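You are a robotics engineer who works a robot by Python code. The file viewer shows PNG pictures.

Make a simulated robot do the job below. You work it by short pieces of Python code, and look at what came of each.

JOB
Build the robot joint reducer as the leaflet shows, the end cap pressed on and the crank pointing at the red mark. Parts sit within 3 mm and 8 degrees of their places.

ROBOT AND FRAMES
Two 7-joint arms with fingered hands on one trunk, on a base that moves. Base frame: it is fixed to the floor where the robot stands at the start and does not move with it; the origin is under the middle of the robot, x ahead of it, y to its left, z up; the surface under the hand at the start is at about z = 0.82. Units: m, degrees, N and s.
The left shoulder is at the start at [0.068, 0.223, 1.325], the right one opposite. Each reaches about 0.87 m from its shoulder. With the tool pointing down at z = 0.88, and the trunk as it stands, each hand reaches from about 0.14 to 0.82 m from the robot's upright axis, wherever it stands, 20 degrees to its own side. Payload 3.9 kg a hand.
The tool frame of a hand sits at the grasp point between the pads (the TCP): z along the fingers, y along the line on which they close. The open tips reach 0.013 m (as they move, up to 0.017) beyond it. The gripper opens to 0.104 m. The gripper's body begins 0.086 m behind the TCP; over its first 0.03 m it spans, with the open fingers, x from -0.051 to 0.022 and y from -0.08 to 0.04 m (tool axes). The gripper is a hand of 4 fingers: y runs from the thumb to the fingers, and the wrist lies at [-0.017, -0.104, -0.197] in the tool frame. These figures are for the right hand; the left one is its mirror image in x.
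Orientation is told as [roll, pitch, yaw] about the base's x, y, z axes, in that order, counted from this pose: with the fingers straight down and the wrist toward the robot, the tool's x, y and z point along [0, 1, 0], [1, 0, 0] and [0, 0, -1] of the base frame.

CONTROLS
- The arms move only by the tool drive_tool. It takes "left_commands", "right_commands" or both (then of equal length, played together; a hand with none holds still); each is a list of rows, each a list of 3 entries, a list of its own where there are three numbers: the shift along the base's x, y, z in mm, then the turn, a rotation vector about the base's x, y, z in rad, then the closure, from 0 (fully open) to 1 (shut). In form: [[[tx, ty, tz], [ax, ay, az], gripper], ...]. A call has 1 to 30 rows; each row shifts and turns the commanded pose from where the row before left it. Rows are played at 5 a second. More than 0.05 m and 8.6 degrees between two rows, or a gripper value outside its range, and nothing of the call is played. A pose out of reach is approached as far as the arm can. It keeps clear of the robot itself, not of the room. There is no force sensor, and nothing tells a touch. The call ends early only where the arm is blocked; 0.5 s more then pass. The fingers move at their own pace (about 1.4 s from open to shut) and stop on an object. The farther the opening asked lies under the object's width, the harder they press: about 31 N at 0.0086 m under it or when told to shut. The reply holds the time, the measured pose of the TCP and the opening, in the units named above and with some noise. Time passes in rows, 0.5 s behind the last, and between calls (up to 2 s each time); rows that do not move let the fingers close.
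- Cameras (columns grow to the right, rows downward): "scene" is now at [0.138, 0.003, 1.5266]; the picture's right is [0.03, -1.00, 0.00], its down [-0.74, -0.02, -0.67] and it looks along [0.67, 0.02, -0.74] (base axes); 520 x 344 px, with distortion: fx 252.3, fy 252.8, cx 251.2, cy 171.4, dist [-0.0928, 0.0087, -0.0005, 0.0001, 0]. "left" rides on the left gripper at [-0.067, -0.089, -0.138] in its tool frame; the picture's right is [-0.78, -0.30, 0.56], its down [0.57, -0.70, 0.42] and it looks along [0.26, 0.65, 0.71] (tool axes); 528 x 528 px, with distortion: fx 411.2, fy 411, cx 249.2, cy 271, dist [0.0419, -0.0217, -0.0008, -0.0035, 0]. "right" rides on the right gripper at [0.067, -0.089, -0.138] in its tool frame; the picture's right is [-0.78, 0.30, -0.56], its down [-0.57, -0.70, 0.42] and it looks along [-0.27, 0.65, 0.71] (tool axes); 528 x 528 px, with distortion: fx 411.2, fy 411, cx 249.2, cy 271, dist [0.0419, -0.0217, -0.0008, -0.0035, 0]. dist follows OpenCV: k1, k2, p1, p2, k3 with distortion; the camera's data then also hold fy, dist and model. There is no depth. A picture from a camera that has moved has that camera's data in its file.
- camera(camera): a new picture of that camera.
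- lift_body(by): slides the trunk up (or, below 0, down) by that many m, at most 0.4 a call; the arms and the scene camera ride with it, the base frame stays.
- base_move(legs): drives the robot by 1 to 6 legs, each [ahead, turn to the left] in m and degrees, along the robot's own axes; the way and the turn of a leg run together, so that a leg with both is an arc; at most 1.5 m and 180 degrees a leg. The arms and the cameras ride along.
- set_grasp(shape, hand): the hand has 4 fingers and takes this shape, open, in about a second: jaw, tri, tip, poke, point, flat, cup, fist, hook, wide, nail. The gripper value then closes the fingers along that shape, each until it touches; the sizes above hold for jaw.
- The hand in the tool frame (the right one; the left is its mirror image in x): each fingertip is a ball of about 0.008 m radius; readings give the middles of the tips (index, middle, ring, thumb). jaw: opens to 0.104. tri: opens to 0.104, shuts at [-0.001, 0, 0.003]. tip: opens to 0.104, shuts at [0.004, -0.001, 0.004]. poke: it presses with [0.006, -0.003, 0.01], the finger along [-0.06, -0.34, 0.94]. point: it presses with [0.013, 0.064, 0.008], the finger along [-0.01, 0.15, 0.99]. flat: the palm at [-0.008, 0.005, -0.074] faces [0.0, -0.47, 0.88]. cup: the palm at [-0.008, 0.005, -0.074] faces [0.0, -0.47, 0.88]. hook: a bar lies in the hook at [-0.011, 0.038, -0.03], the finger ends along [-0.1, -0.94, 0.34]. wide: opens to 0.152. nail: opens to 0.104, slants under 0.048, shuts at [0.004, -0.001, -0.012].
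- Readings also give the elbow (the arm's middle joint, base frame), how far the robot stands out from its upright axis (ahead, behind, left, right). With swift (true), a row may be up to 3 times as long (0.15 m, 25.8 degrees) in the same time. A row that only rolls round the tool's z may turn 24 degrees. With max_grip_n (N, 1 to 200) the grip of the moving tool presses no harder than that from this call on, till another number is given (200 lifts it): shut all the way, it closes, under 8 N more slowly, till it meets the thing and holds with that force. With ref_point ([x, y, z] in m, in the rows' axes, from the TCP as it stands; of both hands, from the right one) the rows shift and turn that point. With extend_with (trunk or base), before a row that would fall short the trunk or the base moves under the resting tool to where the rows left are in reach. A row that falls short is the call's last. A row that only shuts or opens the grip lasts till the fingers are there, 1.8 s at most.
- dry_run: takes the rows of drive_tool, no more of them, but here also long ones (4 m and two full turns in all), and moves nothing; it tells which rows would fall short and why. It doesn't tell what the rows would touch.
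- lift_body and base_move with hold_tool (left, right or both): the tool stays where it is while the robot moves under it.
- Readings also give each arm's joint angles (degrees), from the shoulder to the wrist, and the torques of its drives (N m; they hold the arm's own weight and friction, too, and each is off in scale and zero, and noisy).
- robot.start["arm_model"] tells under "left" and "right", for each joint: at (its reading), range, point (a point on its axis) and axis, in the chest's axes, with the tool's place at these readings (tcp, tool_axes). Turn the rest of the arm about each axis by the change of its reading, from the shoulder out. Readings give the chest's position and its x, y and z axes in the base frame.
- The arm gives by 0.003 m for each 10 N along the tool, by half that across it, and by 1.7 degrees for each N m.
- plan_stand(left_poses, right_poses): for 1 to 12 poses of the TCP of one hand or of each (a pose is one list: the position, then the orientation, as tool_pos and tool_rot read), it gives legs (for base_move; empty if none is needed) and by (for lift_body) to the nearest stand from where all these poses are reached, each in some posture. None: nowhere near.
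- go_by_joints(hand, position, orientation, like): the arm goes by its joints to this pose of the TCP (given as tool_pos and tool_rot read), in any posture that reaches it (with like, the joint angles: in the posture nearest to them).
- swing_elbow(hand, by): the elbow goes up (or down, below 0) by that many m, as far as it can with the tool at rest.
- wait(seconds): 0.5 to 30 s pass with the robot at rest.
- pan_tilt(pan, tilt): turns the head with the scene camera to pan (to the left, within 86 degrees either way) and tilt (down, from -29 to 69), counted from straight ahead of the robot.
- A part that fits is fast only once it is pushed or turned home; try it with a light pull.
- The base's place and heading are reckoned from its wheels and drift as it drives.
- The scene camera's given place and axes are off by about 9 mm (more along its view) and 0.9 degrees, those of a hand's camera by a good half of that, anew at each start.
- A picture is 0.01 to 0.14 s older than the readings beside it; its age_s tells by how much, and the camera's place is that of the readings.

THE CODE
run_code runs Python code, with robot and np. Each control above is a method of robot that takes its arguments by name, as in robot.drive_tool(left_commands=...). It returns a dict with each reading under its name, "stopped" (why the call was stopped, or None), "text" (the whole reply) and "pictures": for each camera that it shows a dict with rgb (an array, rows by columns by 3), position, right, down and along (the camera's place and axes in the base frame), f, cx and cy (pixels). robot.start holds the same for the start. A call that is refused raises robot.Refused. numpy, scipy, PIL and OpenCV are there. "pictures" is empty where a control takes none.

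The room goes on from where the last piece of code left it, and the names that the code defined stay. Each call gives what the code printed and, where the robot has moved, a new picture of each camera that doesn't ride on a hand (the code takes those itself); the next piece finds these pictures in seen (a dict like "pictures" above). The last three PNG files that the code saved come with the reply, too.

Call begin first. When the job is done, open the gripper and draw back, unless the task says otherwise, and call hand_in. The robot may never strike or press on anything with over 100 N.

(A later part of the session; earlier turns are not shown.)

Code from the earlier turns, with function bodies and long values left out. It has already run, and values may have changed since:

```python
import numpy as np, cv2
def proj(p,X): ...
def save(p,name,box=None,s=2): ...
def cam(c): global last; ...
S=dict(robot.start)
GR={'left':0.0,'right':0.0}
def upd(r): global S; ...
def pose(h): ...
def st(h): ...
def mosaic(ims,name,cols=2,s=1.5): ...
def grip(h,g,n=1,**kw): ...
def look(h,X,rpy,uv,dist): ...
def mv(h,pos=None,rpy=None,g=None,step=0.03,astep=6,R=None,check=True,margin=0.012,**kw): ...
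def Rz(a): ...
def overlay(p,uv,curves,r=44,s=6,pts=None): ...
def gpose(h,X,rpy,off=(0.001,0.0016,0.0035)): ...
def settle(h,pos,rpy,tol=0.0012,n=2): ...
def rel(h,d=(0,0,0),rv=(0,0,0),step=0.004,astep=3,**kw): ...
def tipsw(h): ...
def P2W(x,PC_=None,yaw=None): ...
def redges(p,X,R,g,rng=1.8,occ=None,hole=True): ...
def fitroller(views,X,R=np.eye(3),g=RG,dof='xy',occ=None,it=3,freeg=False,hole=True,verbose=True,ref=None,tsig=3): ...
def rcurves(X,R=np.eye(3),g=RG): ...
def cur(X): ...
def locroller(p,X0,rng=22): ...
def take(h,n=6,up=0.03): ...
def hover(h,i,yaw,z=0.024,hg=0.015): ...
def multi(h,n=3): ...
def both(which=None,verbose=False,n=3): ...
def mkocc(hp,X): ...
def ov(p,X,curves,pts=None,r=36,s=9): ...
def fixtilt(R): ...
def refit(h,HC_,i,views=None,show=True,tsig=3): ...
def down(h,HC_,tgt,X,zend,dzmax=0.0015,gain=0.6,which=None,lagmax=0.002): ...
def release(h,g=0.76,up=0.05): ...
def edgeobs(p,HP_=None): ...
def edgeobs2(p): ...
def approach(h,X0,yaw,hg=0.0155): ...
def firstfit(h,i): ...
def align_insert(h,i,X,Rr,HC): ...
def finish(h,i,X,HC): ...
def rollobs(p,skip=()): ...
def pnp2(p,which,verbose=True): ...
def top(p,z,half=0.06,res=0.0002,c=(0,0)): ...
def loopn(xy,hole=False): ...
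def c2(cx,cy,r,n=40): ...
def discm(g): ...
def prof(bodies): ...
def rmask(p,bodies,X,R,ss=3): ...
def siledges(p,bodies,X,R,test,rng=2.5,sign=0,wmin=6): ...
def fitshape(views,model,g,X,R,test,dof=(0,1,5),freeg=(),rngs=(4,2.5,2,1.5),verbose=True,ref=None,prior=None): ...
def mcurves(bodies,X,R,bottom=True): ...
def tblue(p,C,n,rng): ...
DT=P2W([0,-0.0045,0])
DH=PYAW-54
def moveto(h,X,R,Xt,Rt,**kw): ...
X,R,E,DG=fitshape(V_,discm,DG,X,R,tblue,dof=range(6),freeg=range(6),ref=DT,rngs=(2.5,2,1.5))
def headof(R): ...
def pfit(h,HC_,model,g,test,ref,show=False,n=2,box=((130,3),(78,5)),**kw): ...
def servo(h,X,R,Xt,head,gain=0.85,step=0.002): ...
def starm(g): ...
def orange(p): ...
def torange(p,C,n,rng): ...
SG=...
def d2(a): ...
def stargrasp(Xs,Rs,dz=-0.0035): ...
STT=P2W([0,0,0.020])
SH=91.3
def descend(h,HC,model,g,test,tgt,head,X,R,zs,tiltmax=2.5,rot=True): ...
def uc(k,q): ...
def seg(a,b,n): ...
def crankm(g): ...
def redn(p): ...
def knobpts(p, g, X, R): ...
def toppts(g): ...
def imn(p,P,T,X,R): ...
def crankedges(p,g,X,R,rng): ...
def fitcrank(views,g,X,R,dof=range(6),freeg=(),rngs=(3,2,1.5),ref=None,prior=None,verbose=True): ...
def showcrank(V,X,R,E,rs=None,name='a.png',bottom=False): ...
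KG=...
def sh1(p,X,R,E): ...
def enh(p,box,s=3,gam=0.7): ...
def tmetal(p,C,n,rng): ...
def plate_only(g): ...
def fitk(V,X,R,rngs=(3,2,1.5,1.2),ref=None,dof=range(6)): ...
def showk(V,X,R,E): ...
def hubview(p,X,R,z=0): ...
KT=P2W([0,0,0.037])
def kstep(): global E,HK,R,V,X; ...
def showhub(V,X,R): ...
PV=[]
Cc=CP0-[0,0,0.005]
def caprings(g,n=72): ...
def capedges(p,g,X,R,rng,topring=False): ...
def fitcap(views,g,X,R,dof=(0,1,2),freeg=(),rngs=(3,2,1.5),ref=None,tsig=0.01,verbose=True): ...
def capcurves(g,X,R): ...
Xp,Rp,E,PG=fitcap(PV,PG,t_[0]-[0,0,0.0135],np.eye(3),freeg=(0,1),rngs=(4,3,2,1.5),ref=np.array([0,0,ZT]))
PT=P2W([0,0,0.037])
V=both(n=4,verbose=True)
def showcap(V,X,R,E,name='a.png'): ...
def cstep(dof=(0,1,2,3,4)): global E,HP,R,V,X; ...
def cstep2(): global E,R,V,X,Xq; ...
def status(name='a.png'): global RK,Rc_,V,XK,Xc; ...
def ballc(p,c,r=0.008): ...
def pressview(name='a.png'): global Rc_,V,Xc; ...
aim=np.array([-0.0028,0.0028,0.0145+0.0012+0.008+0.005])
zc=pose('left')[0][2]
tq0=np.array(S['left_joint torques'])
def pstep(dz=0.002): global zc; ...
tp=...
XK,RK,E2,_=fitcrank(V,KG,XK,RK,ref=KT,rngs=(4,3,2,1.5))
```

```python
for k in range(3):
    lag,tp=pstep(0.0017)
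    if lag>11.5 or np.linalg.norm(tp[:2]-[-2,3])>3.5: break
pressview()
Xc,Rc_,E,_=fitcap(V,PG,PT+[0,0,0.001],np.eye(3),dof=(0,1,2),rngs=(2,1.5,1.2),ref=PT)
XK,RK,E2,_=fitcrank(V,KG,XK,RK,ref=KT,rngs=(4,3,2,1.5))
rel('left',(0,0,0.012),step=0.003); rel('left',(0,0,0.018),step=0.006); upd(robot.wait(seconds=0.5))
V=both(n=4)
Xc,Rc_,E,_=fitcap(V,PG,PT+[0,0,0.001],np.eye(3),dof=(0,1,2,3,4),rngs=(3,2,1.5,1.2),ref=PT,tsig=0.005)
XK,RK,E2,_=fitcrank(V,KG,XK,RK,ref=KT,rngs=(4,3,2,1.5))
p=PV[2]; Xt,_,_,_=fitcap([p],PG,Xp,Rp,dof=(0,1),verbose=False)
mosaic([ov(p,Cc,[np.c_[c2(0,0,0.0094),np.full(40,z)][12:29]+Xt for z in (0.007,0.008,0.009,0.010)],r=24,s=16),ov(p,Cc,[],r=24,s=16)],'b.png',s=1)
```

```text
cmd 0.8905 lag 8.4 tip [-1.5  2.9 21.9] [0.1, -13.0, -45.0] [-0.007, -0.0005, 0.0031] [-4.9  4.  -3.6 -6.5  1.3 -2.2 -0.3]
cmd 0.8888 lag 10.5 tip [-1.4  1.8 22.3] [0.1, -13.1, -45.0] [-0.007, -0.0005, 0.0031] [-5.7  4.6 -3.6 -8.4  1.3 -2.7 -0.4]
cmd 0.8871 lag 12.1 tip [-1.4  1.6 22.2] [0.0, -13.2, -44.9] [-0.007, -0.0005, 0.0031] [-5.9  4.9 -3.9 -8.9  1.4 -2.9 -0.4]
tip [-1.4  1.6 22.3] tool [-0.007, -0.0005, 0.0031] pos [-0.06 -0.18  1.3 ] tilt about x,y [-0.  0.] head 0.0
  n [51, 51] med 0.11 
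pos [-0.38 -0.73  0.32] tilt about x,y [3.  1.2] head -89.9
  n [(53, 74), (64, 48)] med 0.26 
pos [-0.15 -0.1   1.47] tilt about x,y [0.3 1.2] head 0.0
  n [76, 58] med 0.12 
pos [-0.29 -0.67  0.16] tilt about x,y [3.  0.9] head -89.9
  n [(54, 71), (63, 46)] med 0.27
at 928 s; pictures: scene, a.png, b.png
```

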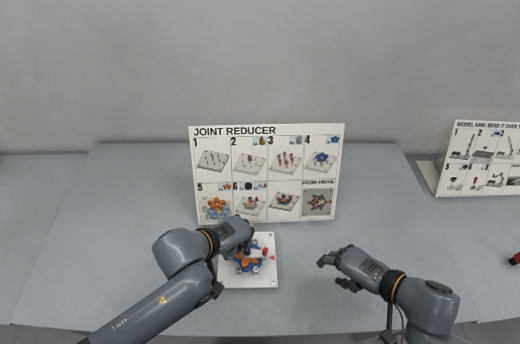

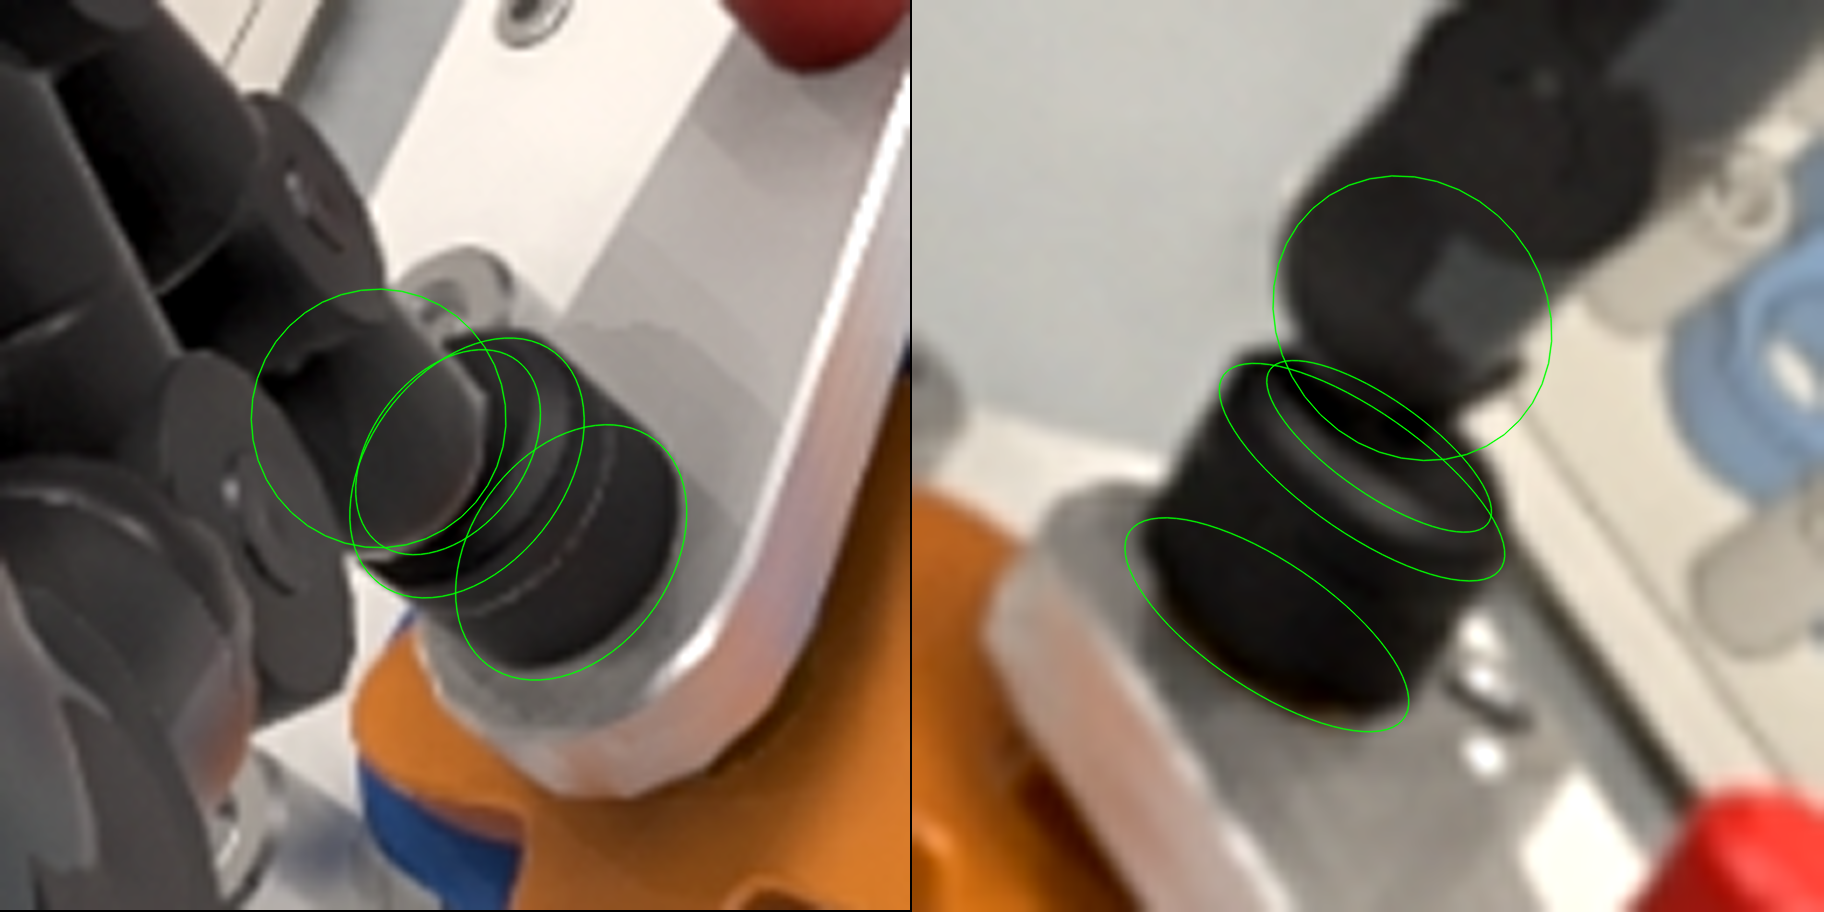

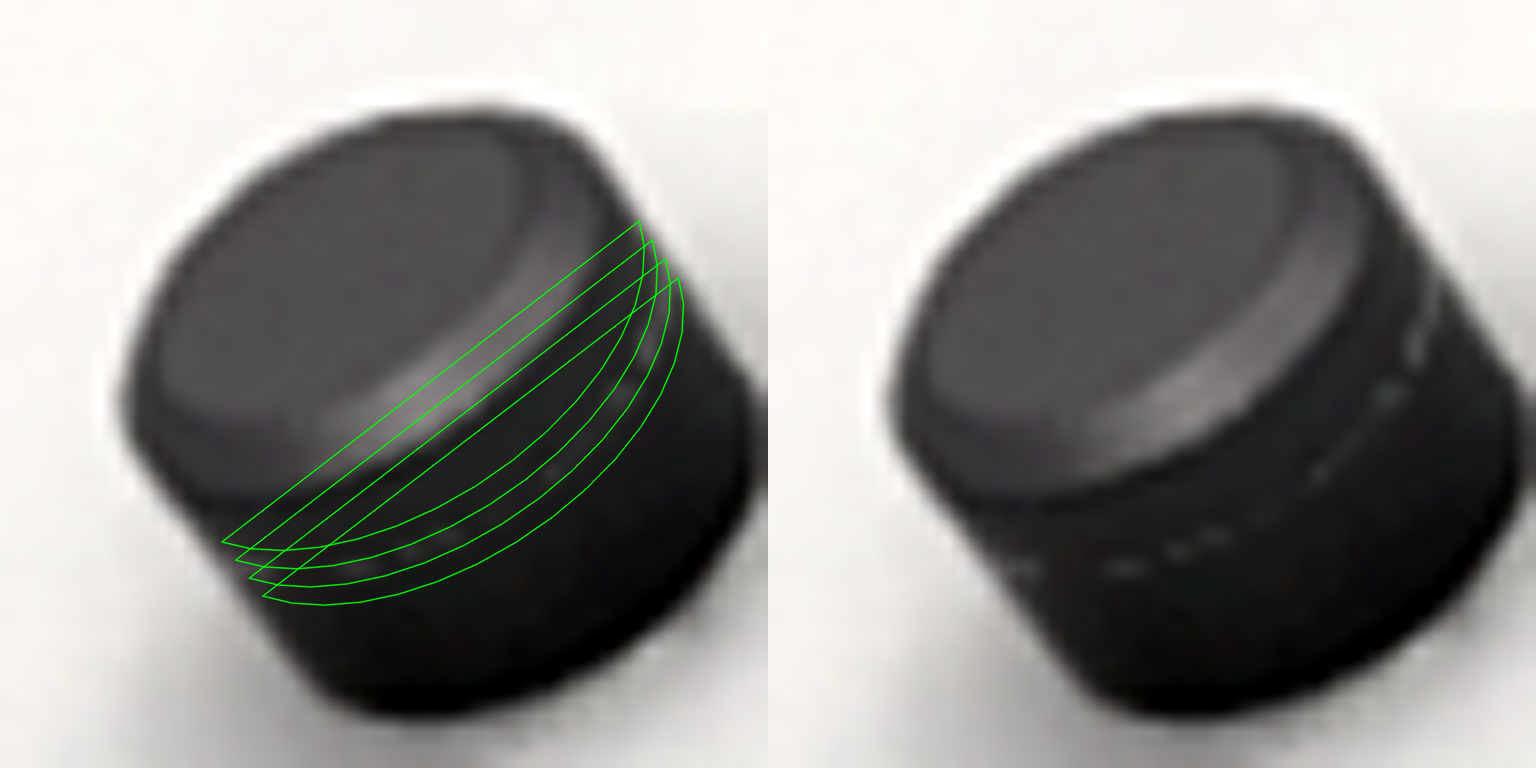

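```python
mv('left',[0.408,0.03,0.95],[0,0,-45])
upd(robot.set_grasp(shape='tri',hand='left')); GR['left']=0
grip('left',0.70,2,max_grip_n=1.5); print(S['left_fingertips'])
gp=gpose('left',PT+[0,0,0.0013+0.0108],[0,0,-45],off=(0.0012,0.0,0.0035))
mv('left',gp+[0,0,0.022],[0,0,-45],step=0.01); settle('left',gp+[0,0,0.022],[0,0,-45]); mv('left',gp,[0,0,-45],step=0.004); upd(robot.wait(seconds=0.5)); st('left'); print(gp)
grip('left',1.0,max_grip_n=1.5); grip('left',1.0,4); print(S['left_gripper_width'],S['left_fingertips'])
Va=both(n=3); z0=pose('left')[0][2]
Xa,_,_,_=fitcap(Va[1:],PG,PT+[0,0,0.0013],np.eye(3),dof=(2,),rngs=(3,2,1.5),ref=PT)
rel('left',(0,0,0.003),step=0.0005); Vb=both(n=3); print('hand rose',(pose('left')[0][2]-z0)*1000,S['left_gripper_width'],S['left_fingertips'])
Xb,_,_,_=fitcap(Vb[1:],PG,PT+[0,0,0.002],np.eye(3),dof=(2,),rngs=(4,3,2,1.5),ref=PT)
mosaic([ov(p,PT+[0,0,0.008],capcurves(PG,PT+[0,0,0.0013],np.eye(3)),r=r,s=s) for W in (Va,Vb) for p,(r,s) in zip(W,[(54,7),(31,12)])],'a.png',s=1)
```

```text
[[-0.0094, 0.0243, 0.0047], [0.0106, 0.0226, 0.0045], [0.0298, -0.0072, -0.0531], [0.0005, -0.0255, 0.0022]]
left [0.4051 0.0157 0.8894] [0.0, -0.1, -44.9] w 0.0298 q [1.5, 27.5, -52.1, 119.9, 9.3, -61.9, 14.0] t 937.4
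[0.40468852 0.0154093  0.88945992]
0.0101 [[-0.0081, 0.0141, 0.0042], [0.0109, 0.0134, 0.0034], [0.0304, -0.0071, -0.0553], [-0.0006, -0.016, 0.0033]]
pos [0.  0.  1.4] tilt about x,y [-0.  0.] head 0.0
  n [19] med 0.12 
hand rose 2.0999999999999908 0.0099 [[-0.008, 0.0137, 0.005], [0.0109, 0.0134, 0.0034], [0.0304, -0.0071, -0.0553], [-0.0006, -0.016, 0.0033]]
pos [0.   0.   1.44] tilt about x,y [-0.  0.] head 0.0
  n [20] med 0.12
at 942 s; pictures: scene, a.png
```

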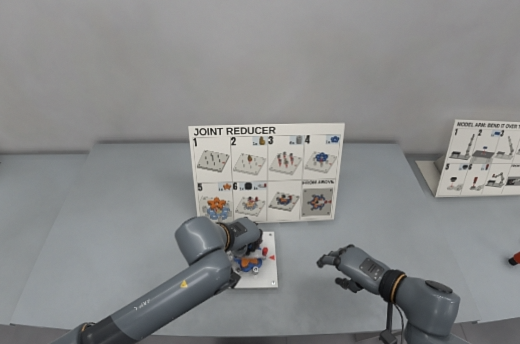

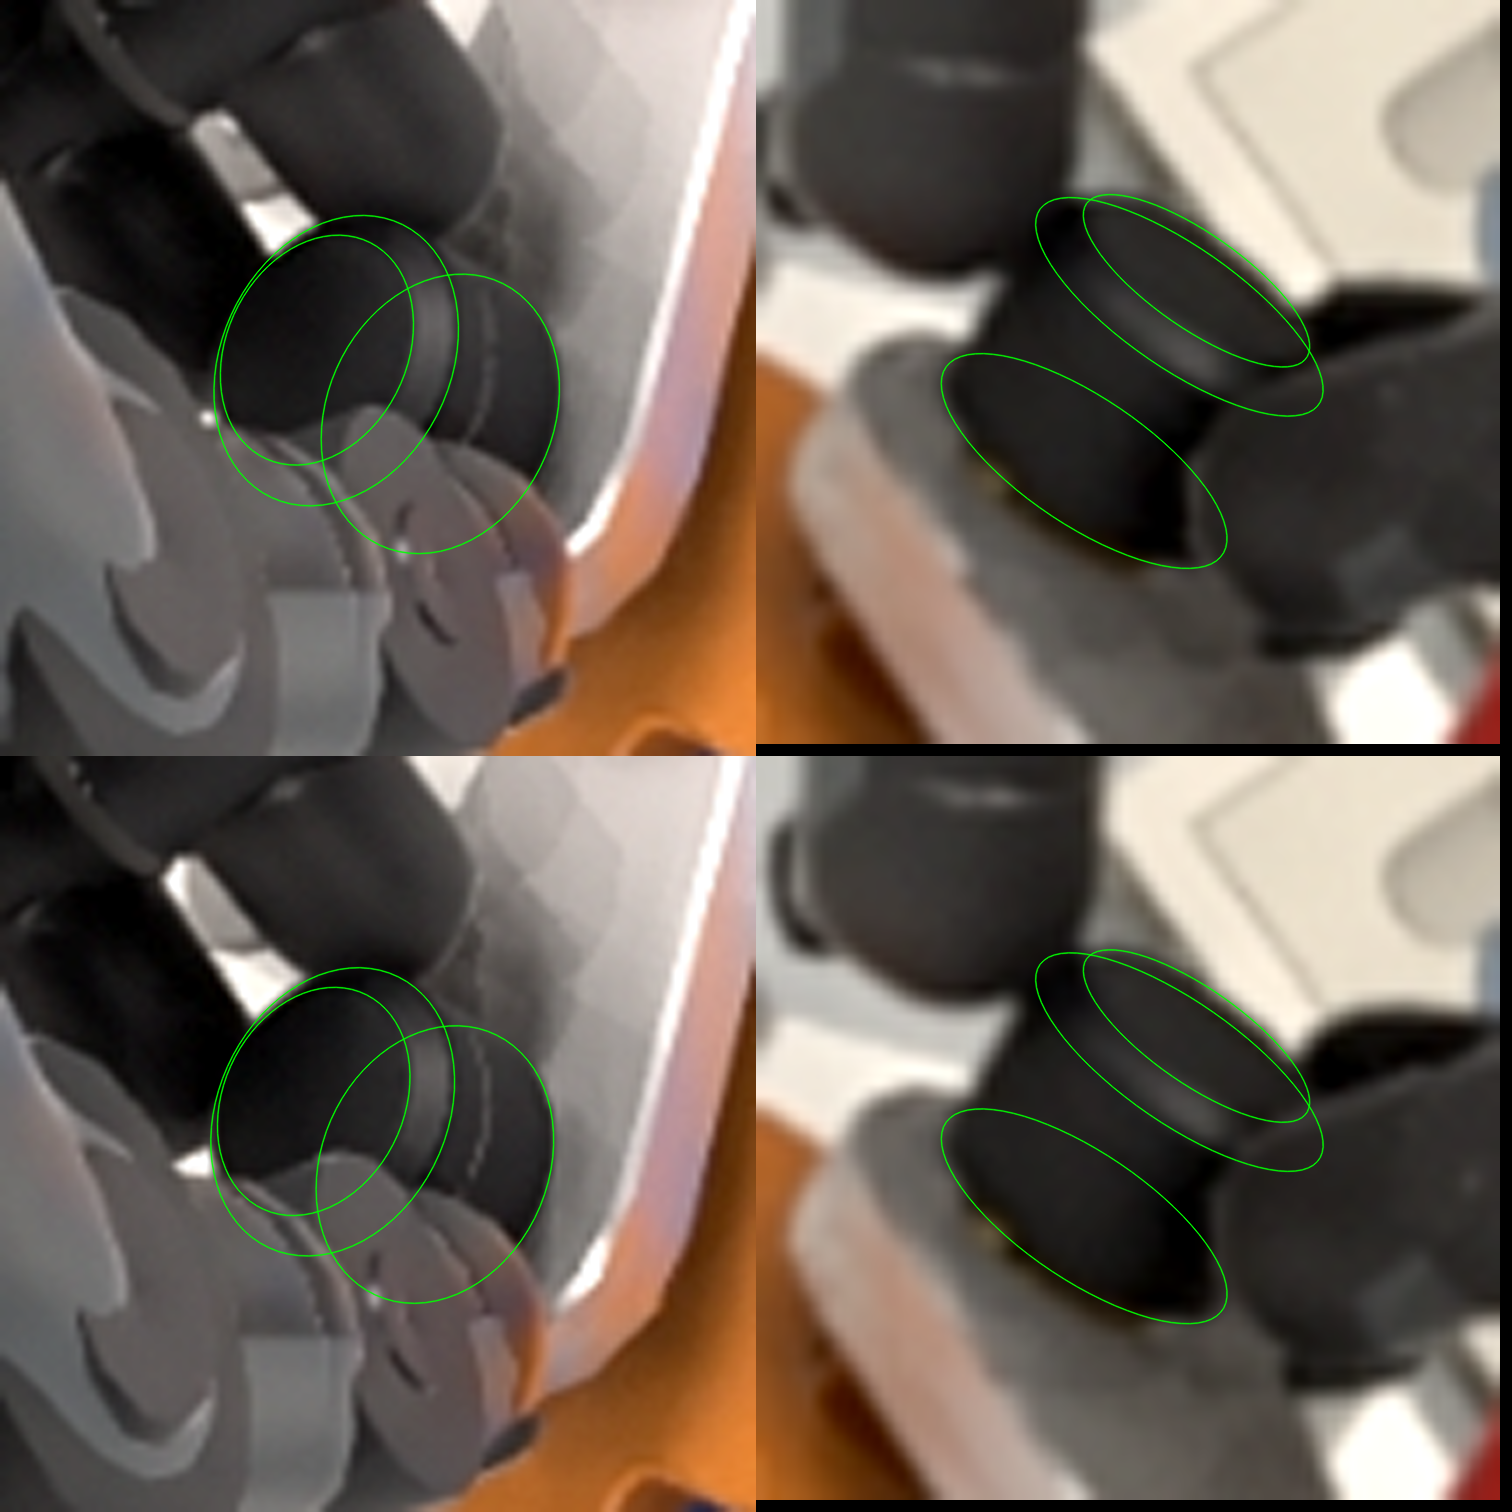

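```python
grip('left',0.72,2); rel('left',(0,0,0.02),step=0.004); rel('left',(0,0,0.03),step=0.01)
to=look('left',P2W([0,0,0.02]),[0,-5,-50],(370,270),0.26); print(to); mv('left',to,[0,-5,-50]); st('left')
V=both(n=4,verbose=True)
print('cap'); Xc,Rc_,E,_=fitcap(V,PG,PT+[0,0,0.0013],np.eye(3),dof=(0,1,2,3,4),rngs=(3,2,1.5,1.2),ref=PT,tsig=0.005)
print('crank'); XK,RK,E2,_=fitcrank(V,KG,XK,RK,ref=KT,rngs=(4,3,2,1.5))
print('star'); Xs2,Rs2,E,_=fitshape(V,starm,SG,STT+[0,0,0.0006],Rz(SH),torange,dof=range(6),ref=STT,rngs=(3,2,1.5))
print('disc'); Xd,Rd,E,_=fitshape(V,discm,DG,DT+[0,0,0.0006],Rz(DH),tblue,dof=range(6),ref=DT,rngs=(3,2,1.5))
rc=[P2W(np.c_[c2(0.045*np.cos(a),0.045*np.sin(a),0.0079),np.full(40,z)]) for a in np.radians(np.arange(6)*60-90) for z in (0.0003,0.0215)]
mosaic([overlay(p,proj(p,P2W([0,-0.005,0.02]))[0],rc,r=r,s=s) for p,(r,s) in zip(V,[(112,4),(90,5)])],'a.png',s=1)
mosaic(V,'b.png',s=1.5)
```

```text
[0.41844811 0.09507862 0.93120017]
left [0.4173 0.0946 0.9311] [-0.2, -5.1, -50.4] w 0.0307 q [-3.1, 41.7, -38.8, 130.6, 28.9, -55.9, 0.7] t 947.2
left ['SFR', 'SNR', 'SNL', 'T'] [] [] [0, 0, 0, 0, 3, 3, 3] []
right ['SFR', 'SNR', 'T'] [] [] [0, 0, 1] [(3, [-0.1, -0.0])]
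cap
pos [0.1  0.02 1.58] tilt about x,y [0.7 0.4] head 0.0
  n [80, 61] med 0.11 
crank
pos [-1.05 -0.48  0.71] tilt about x,y [3.2 0.2] head -88.6
  n [(52, 84), (62, 44)] med 0.3 
star
pos [-0.35 -0.25  0.92] tilt about x,y [ 0.1 -0.2] head 91.3
  n [62, 47] med 0.13 
disc
pos [-0.06  0.19  0.42] tilt about x,y [-0.  -0.3] head -52.8
  n [172, 89] med 0.11
at 948 s; pictures: scene, a.png, b.png
```

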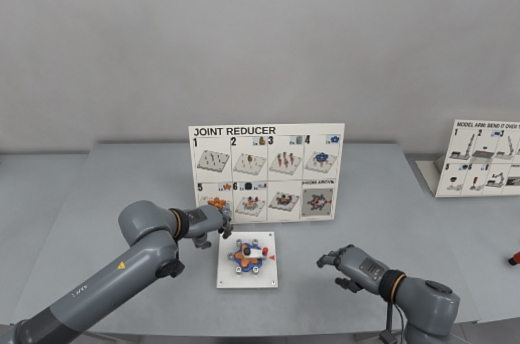

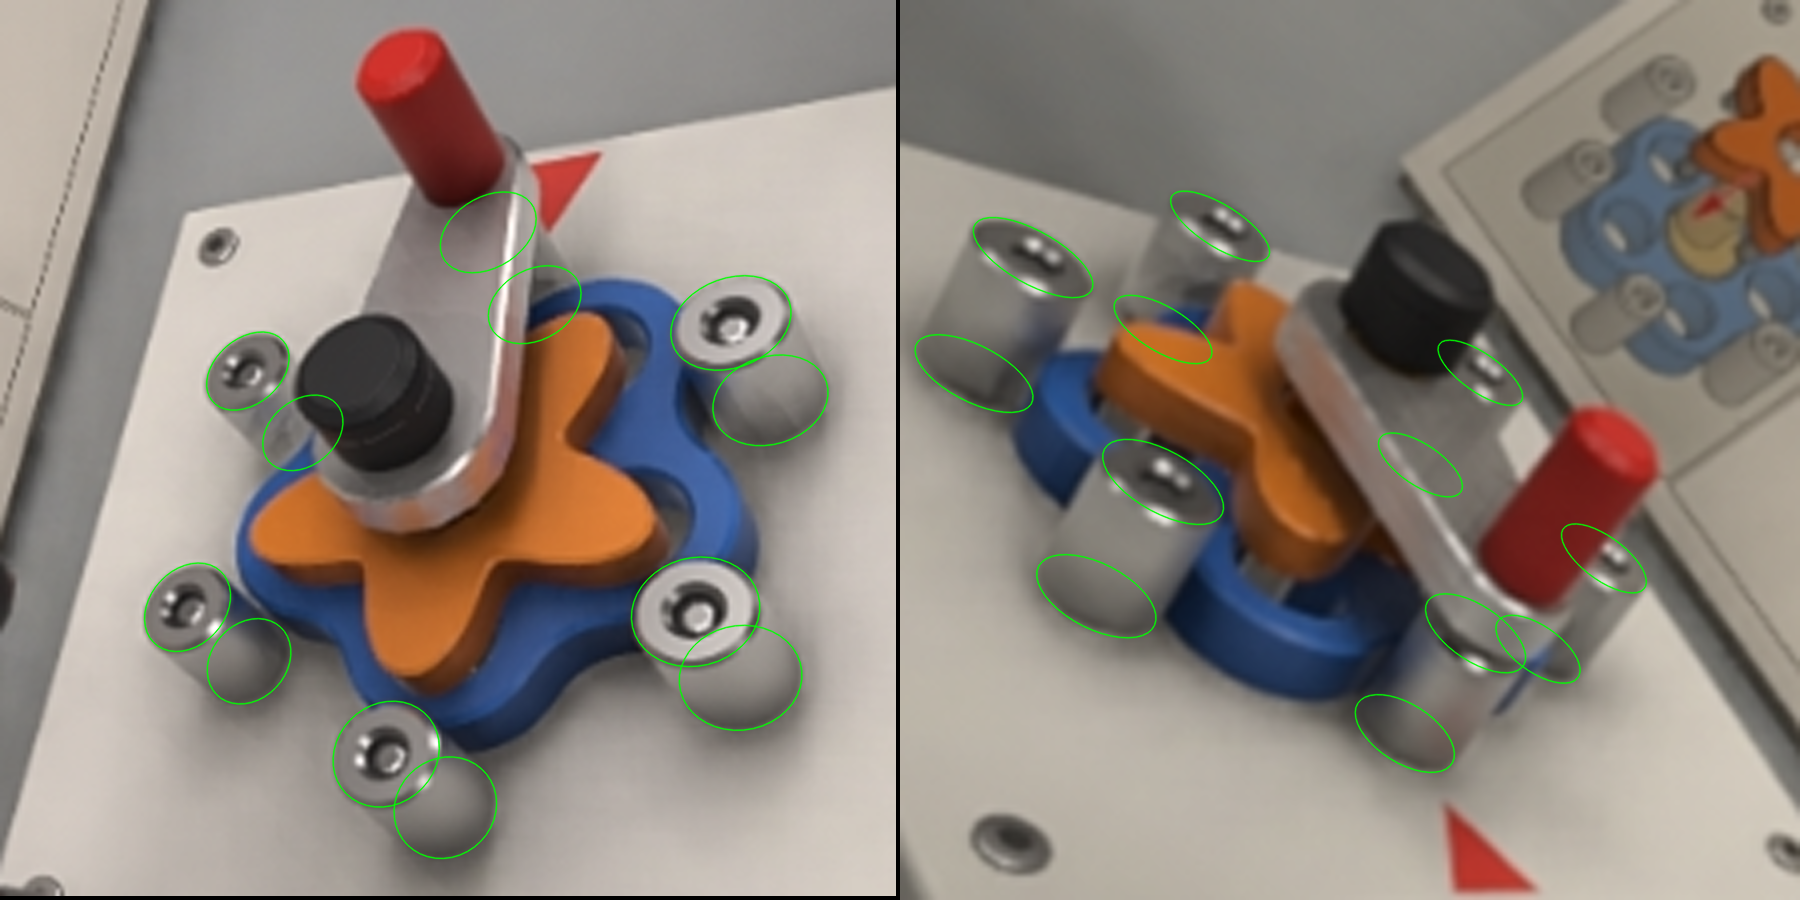

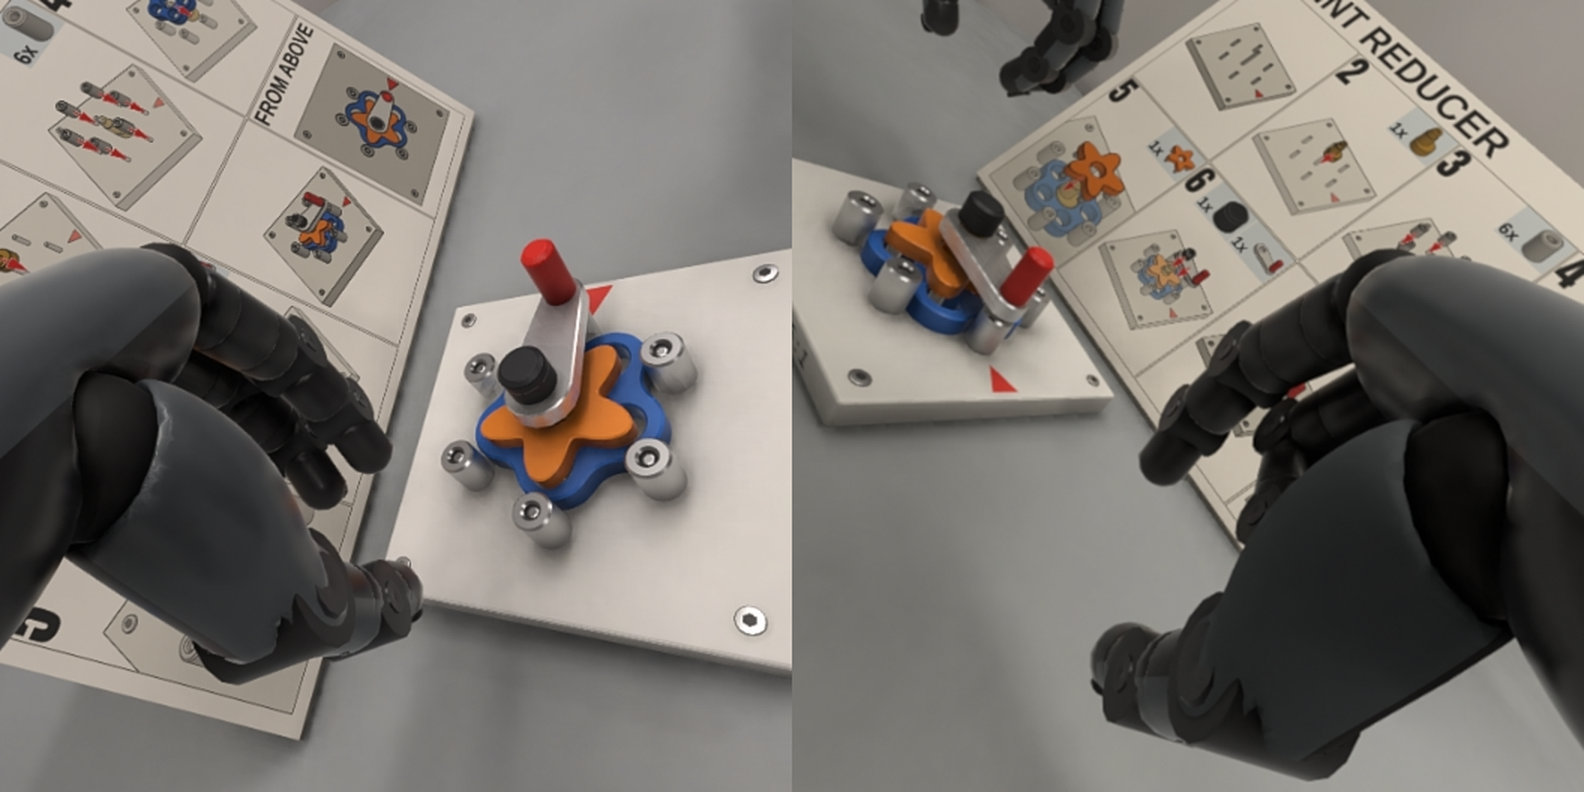

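```python
pl_=V[0]
mv('left',[0.40,0.26,1.03],[0,0,-35])
grip('left',0.0,2,max_grip_n=200)
try:
    mv('right',[0.38,-0.26,0.98],[0,-15,42]); mv('right',[0.40,-0.32,1.04],[0,-5,42])
except RuntimeError as e: print('right',e)
grip('right',0.0,2,max_grip_n=200)
upd(robot.wait(seconds=3)); st('left'); st('right')
sc=cam('scene')
mosaic([cv2.resize(sc['rgb'][222:298,208:288],(760,722),interpolation=cv2.INTER_CUBIC),cv2.resize(pl_['rgb'][20:210,150:320],(646,722),interpolation=cv2.INTER_CUBIC)],'a.png',s=1)
save(sc,'b.png',s=3)
```

```text
left [0.4001 0.261  1.0296] [0.0, 0.1, -35.4] w 0.0954 q [-12.9, 7.7, 3.7, 143.9, 31.6, -99.0, -25.3] t 967.6
right [ 0.3995 -0.3221  1.039 ] [-0.4, -4.9, 42.1] w 0.0909 q [-67.6, 91.7, 32.6, 117.3, -47.6, 27.1, 112.8] t 967.6
at 968 s; pictures: scene, a.png, b.png
```

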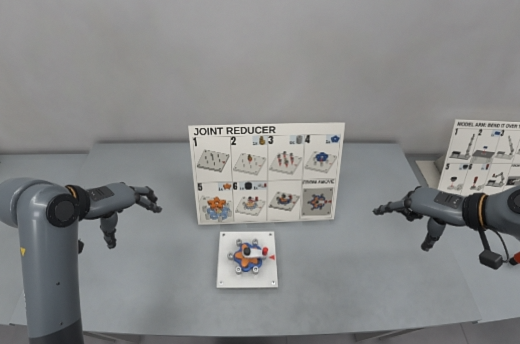

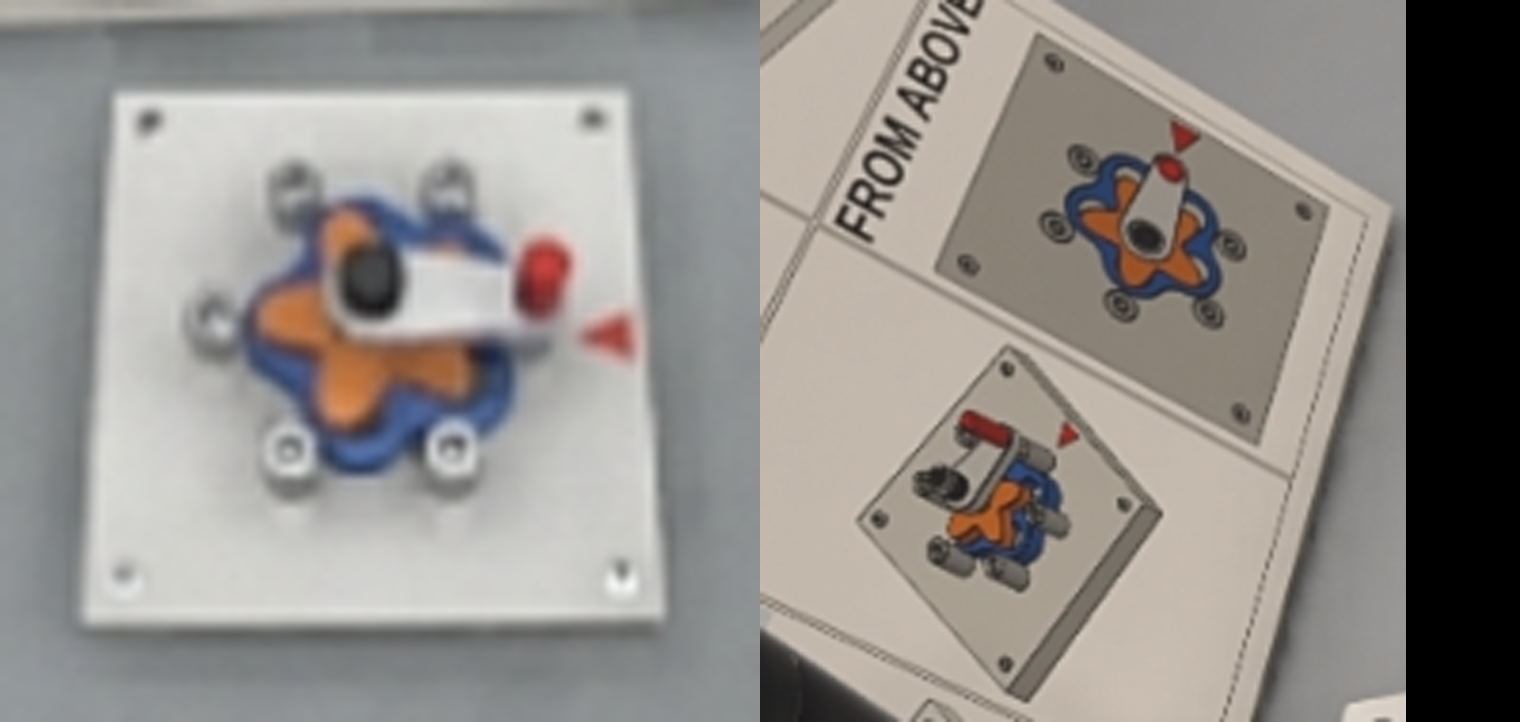

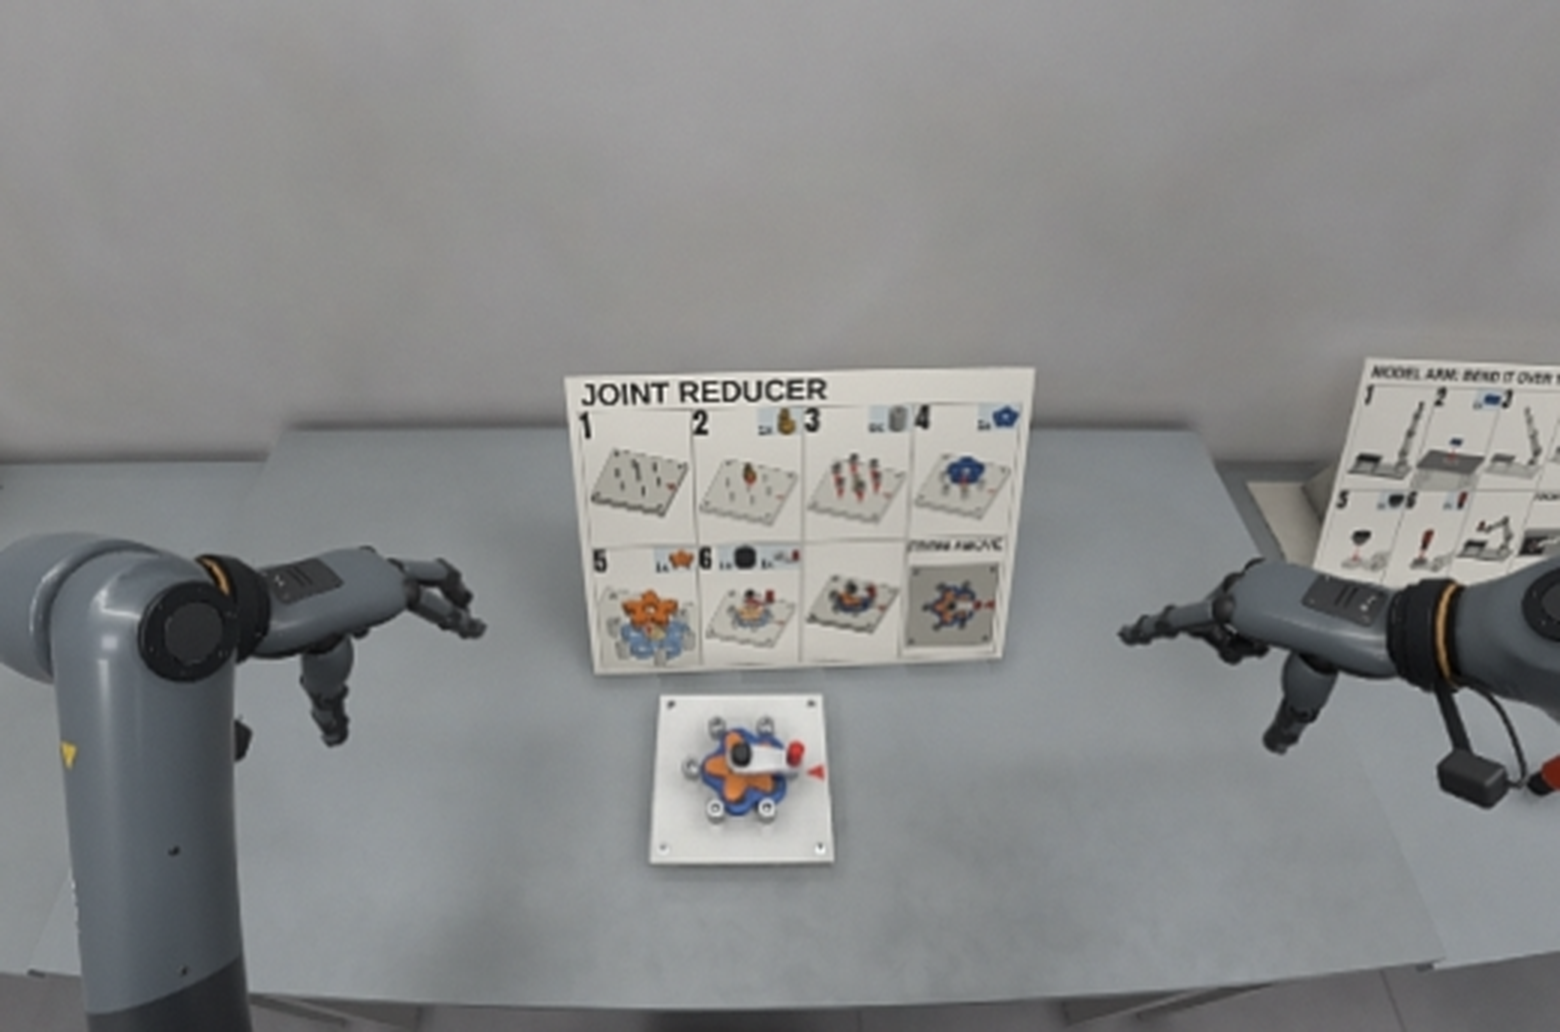

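Request:
hand_in()

```text
Handed in.
```

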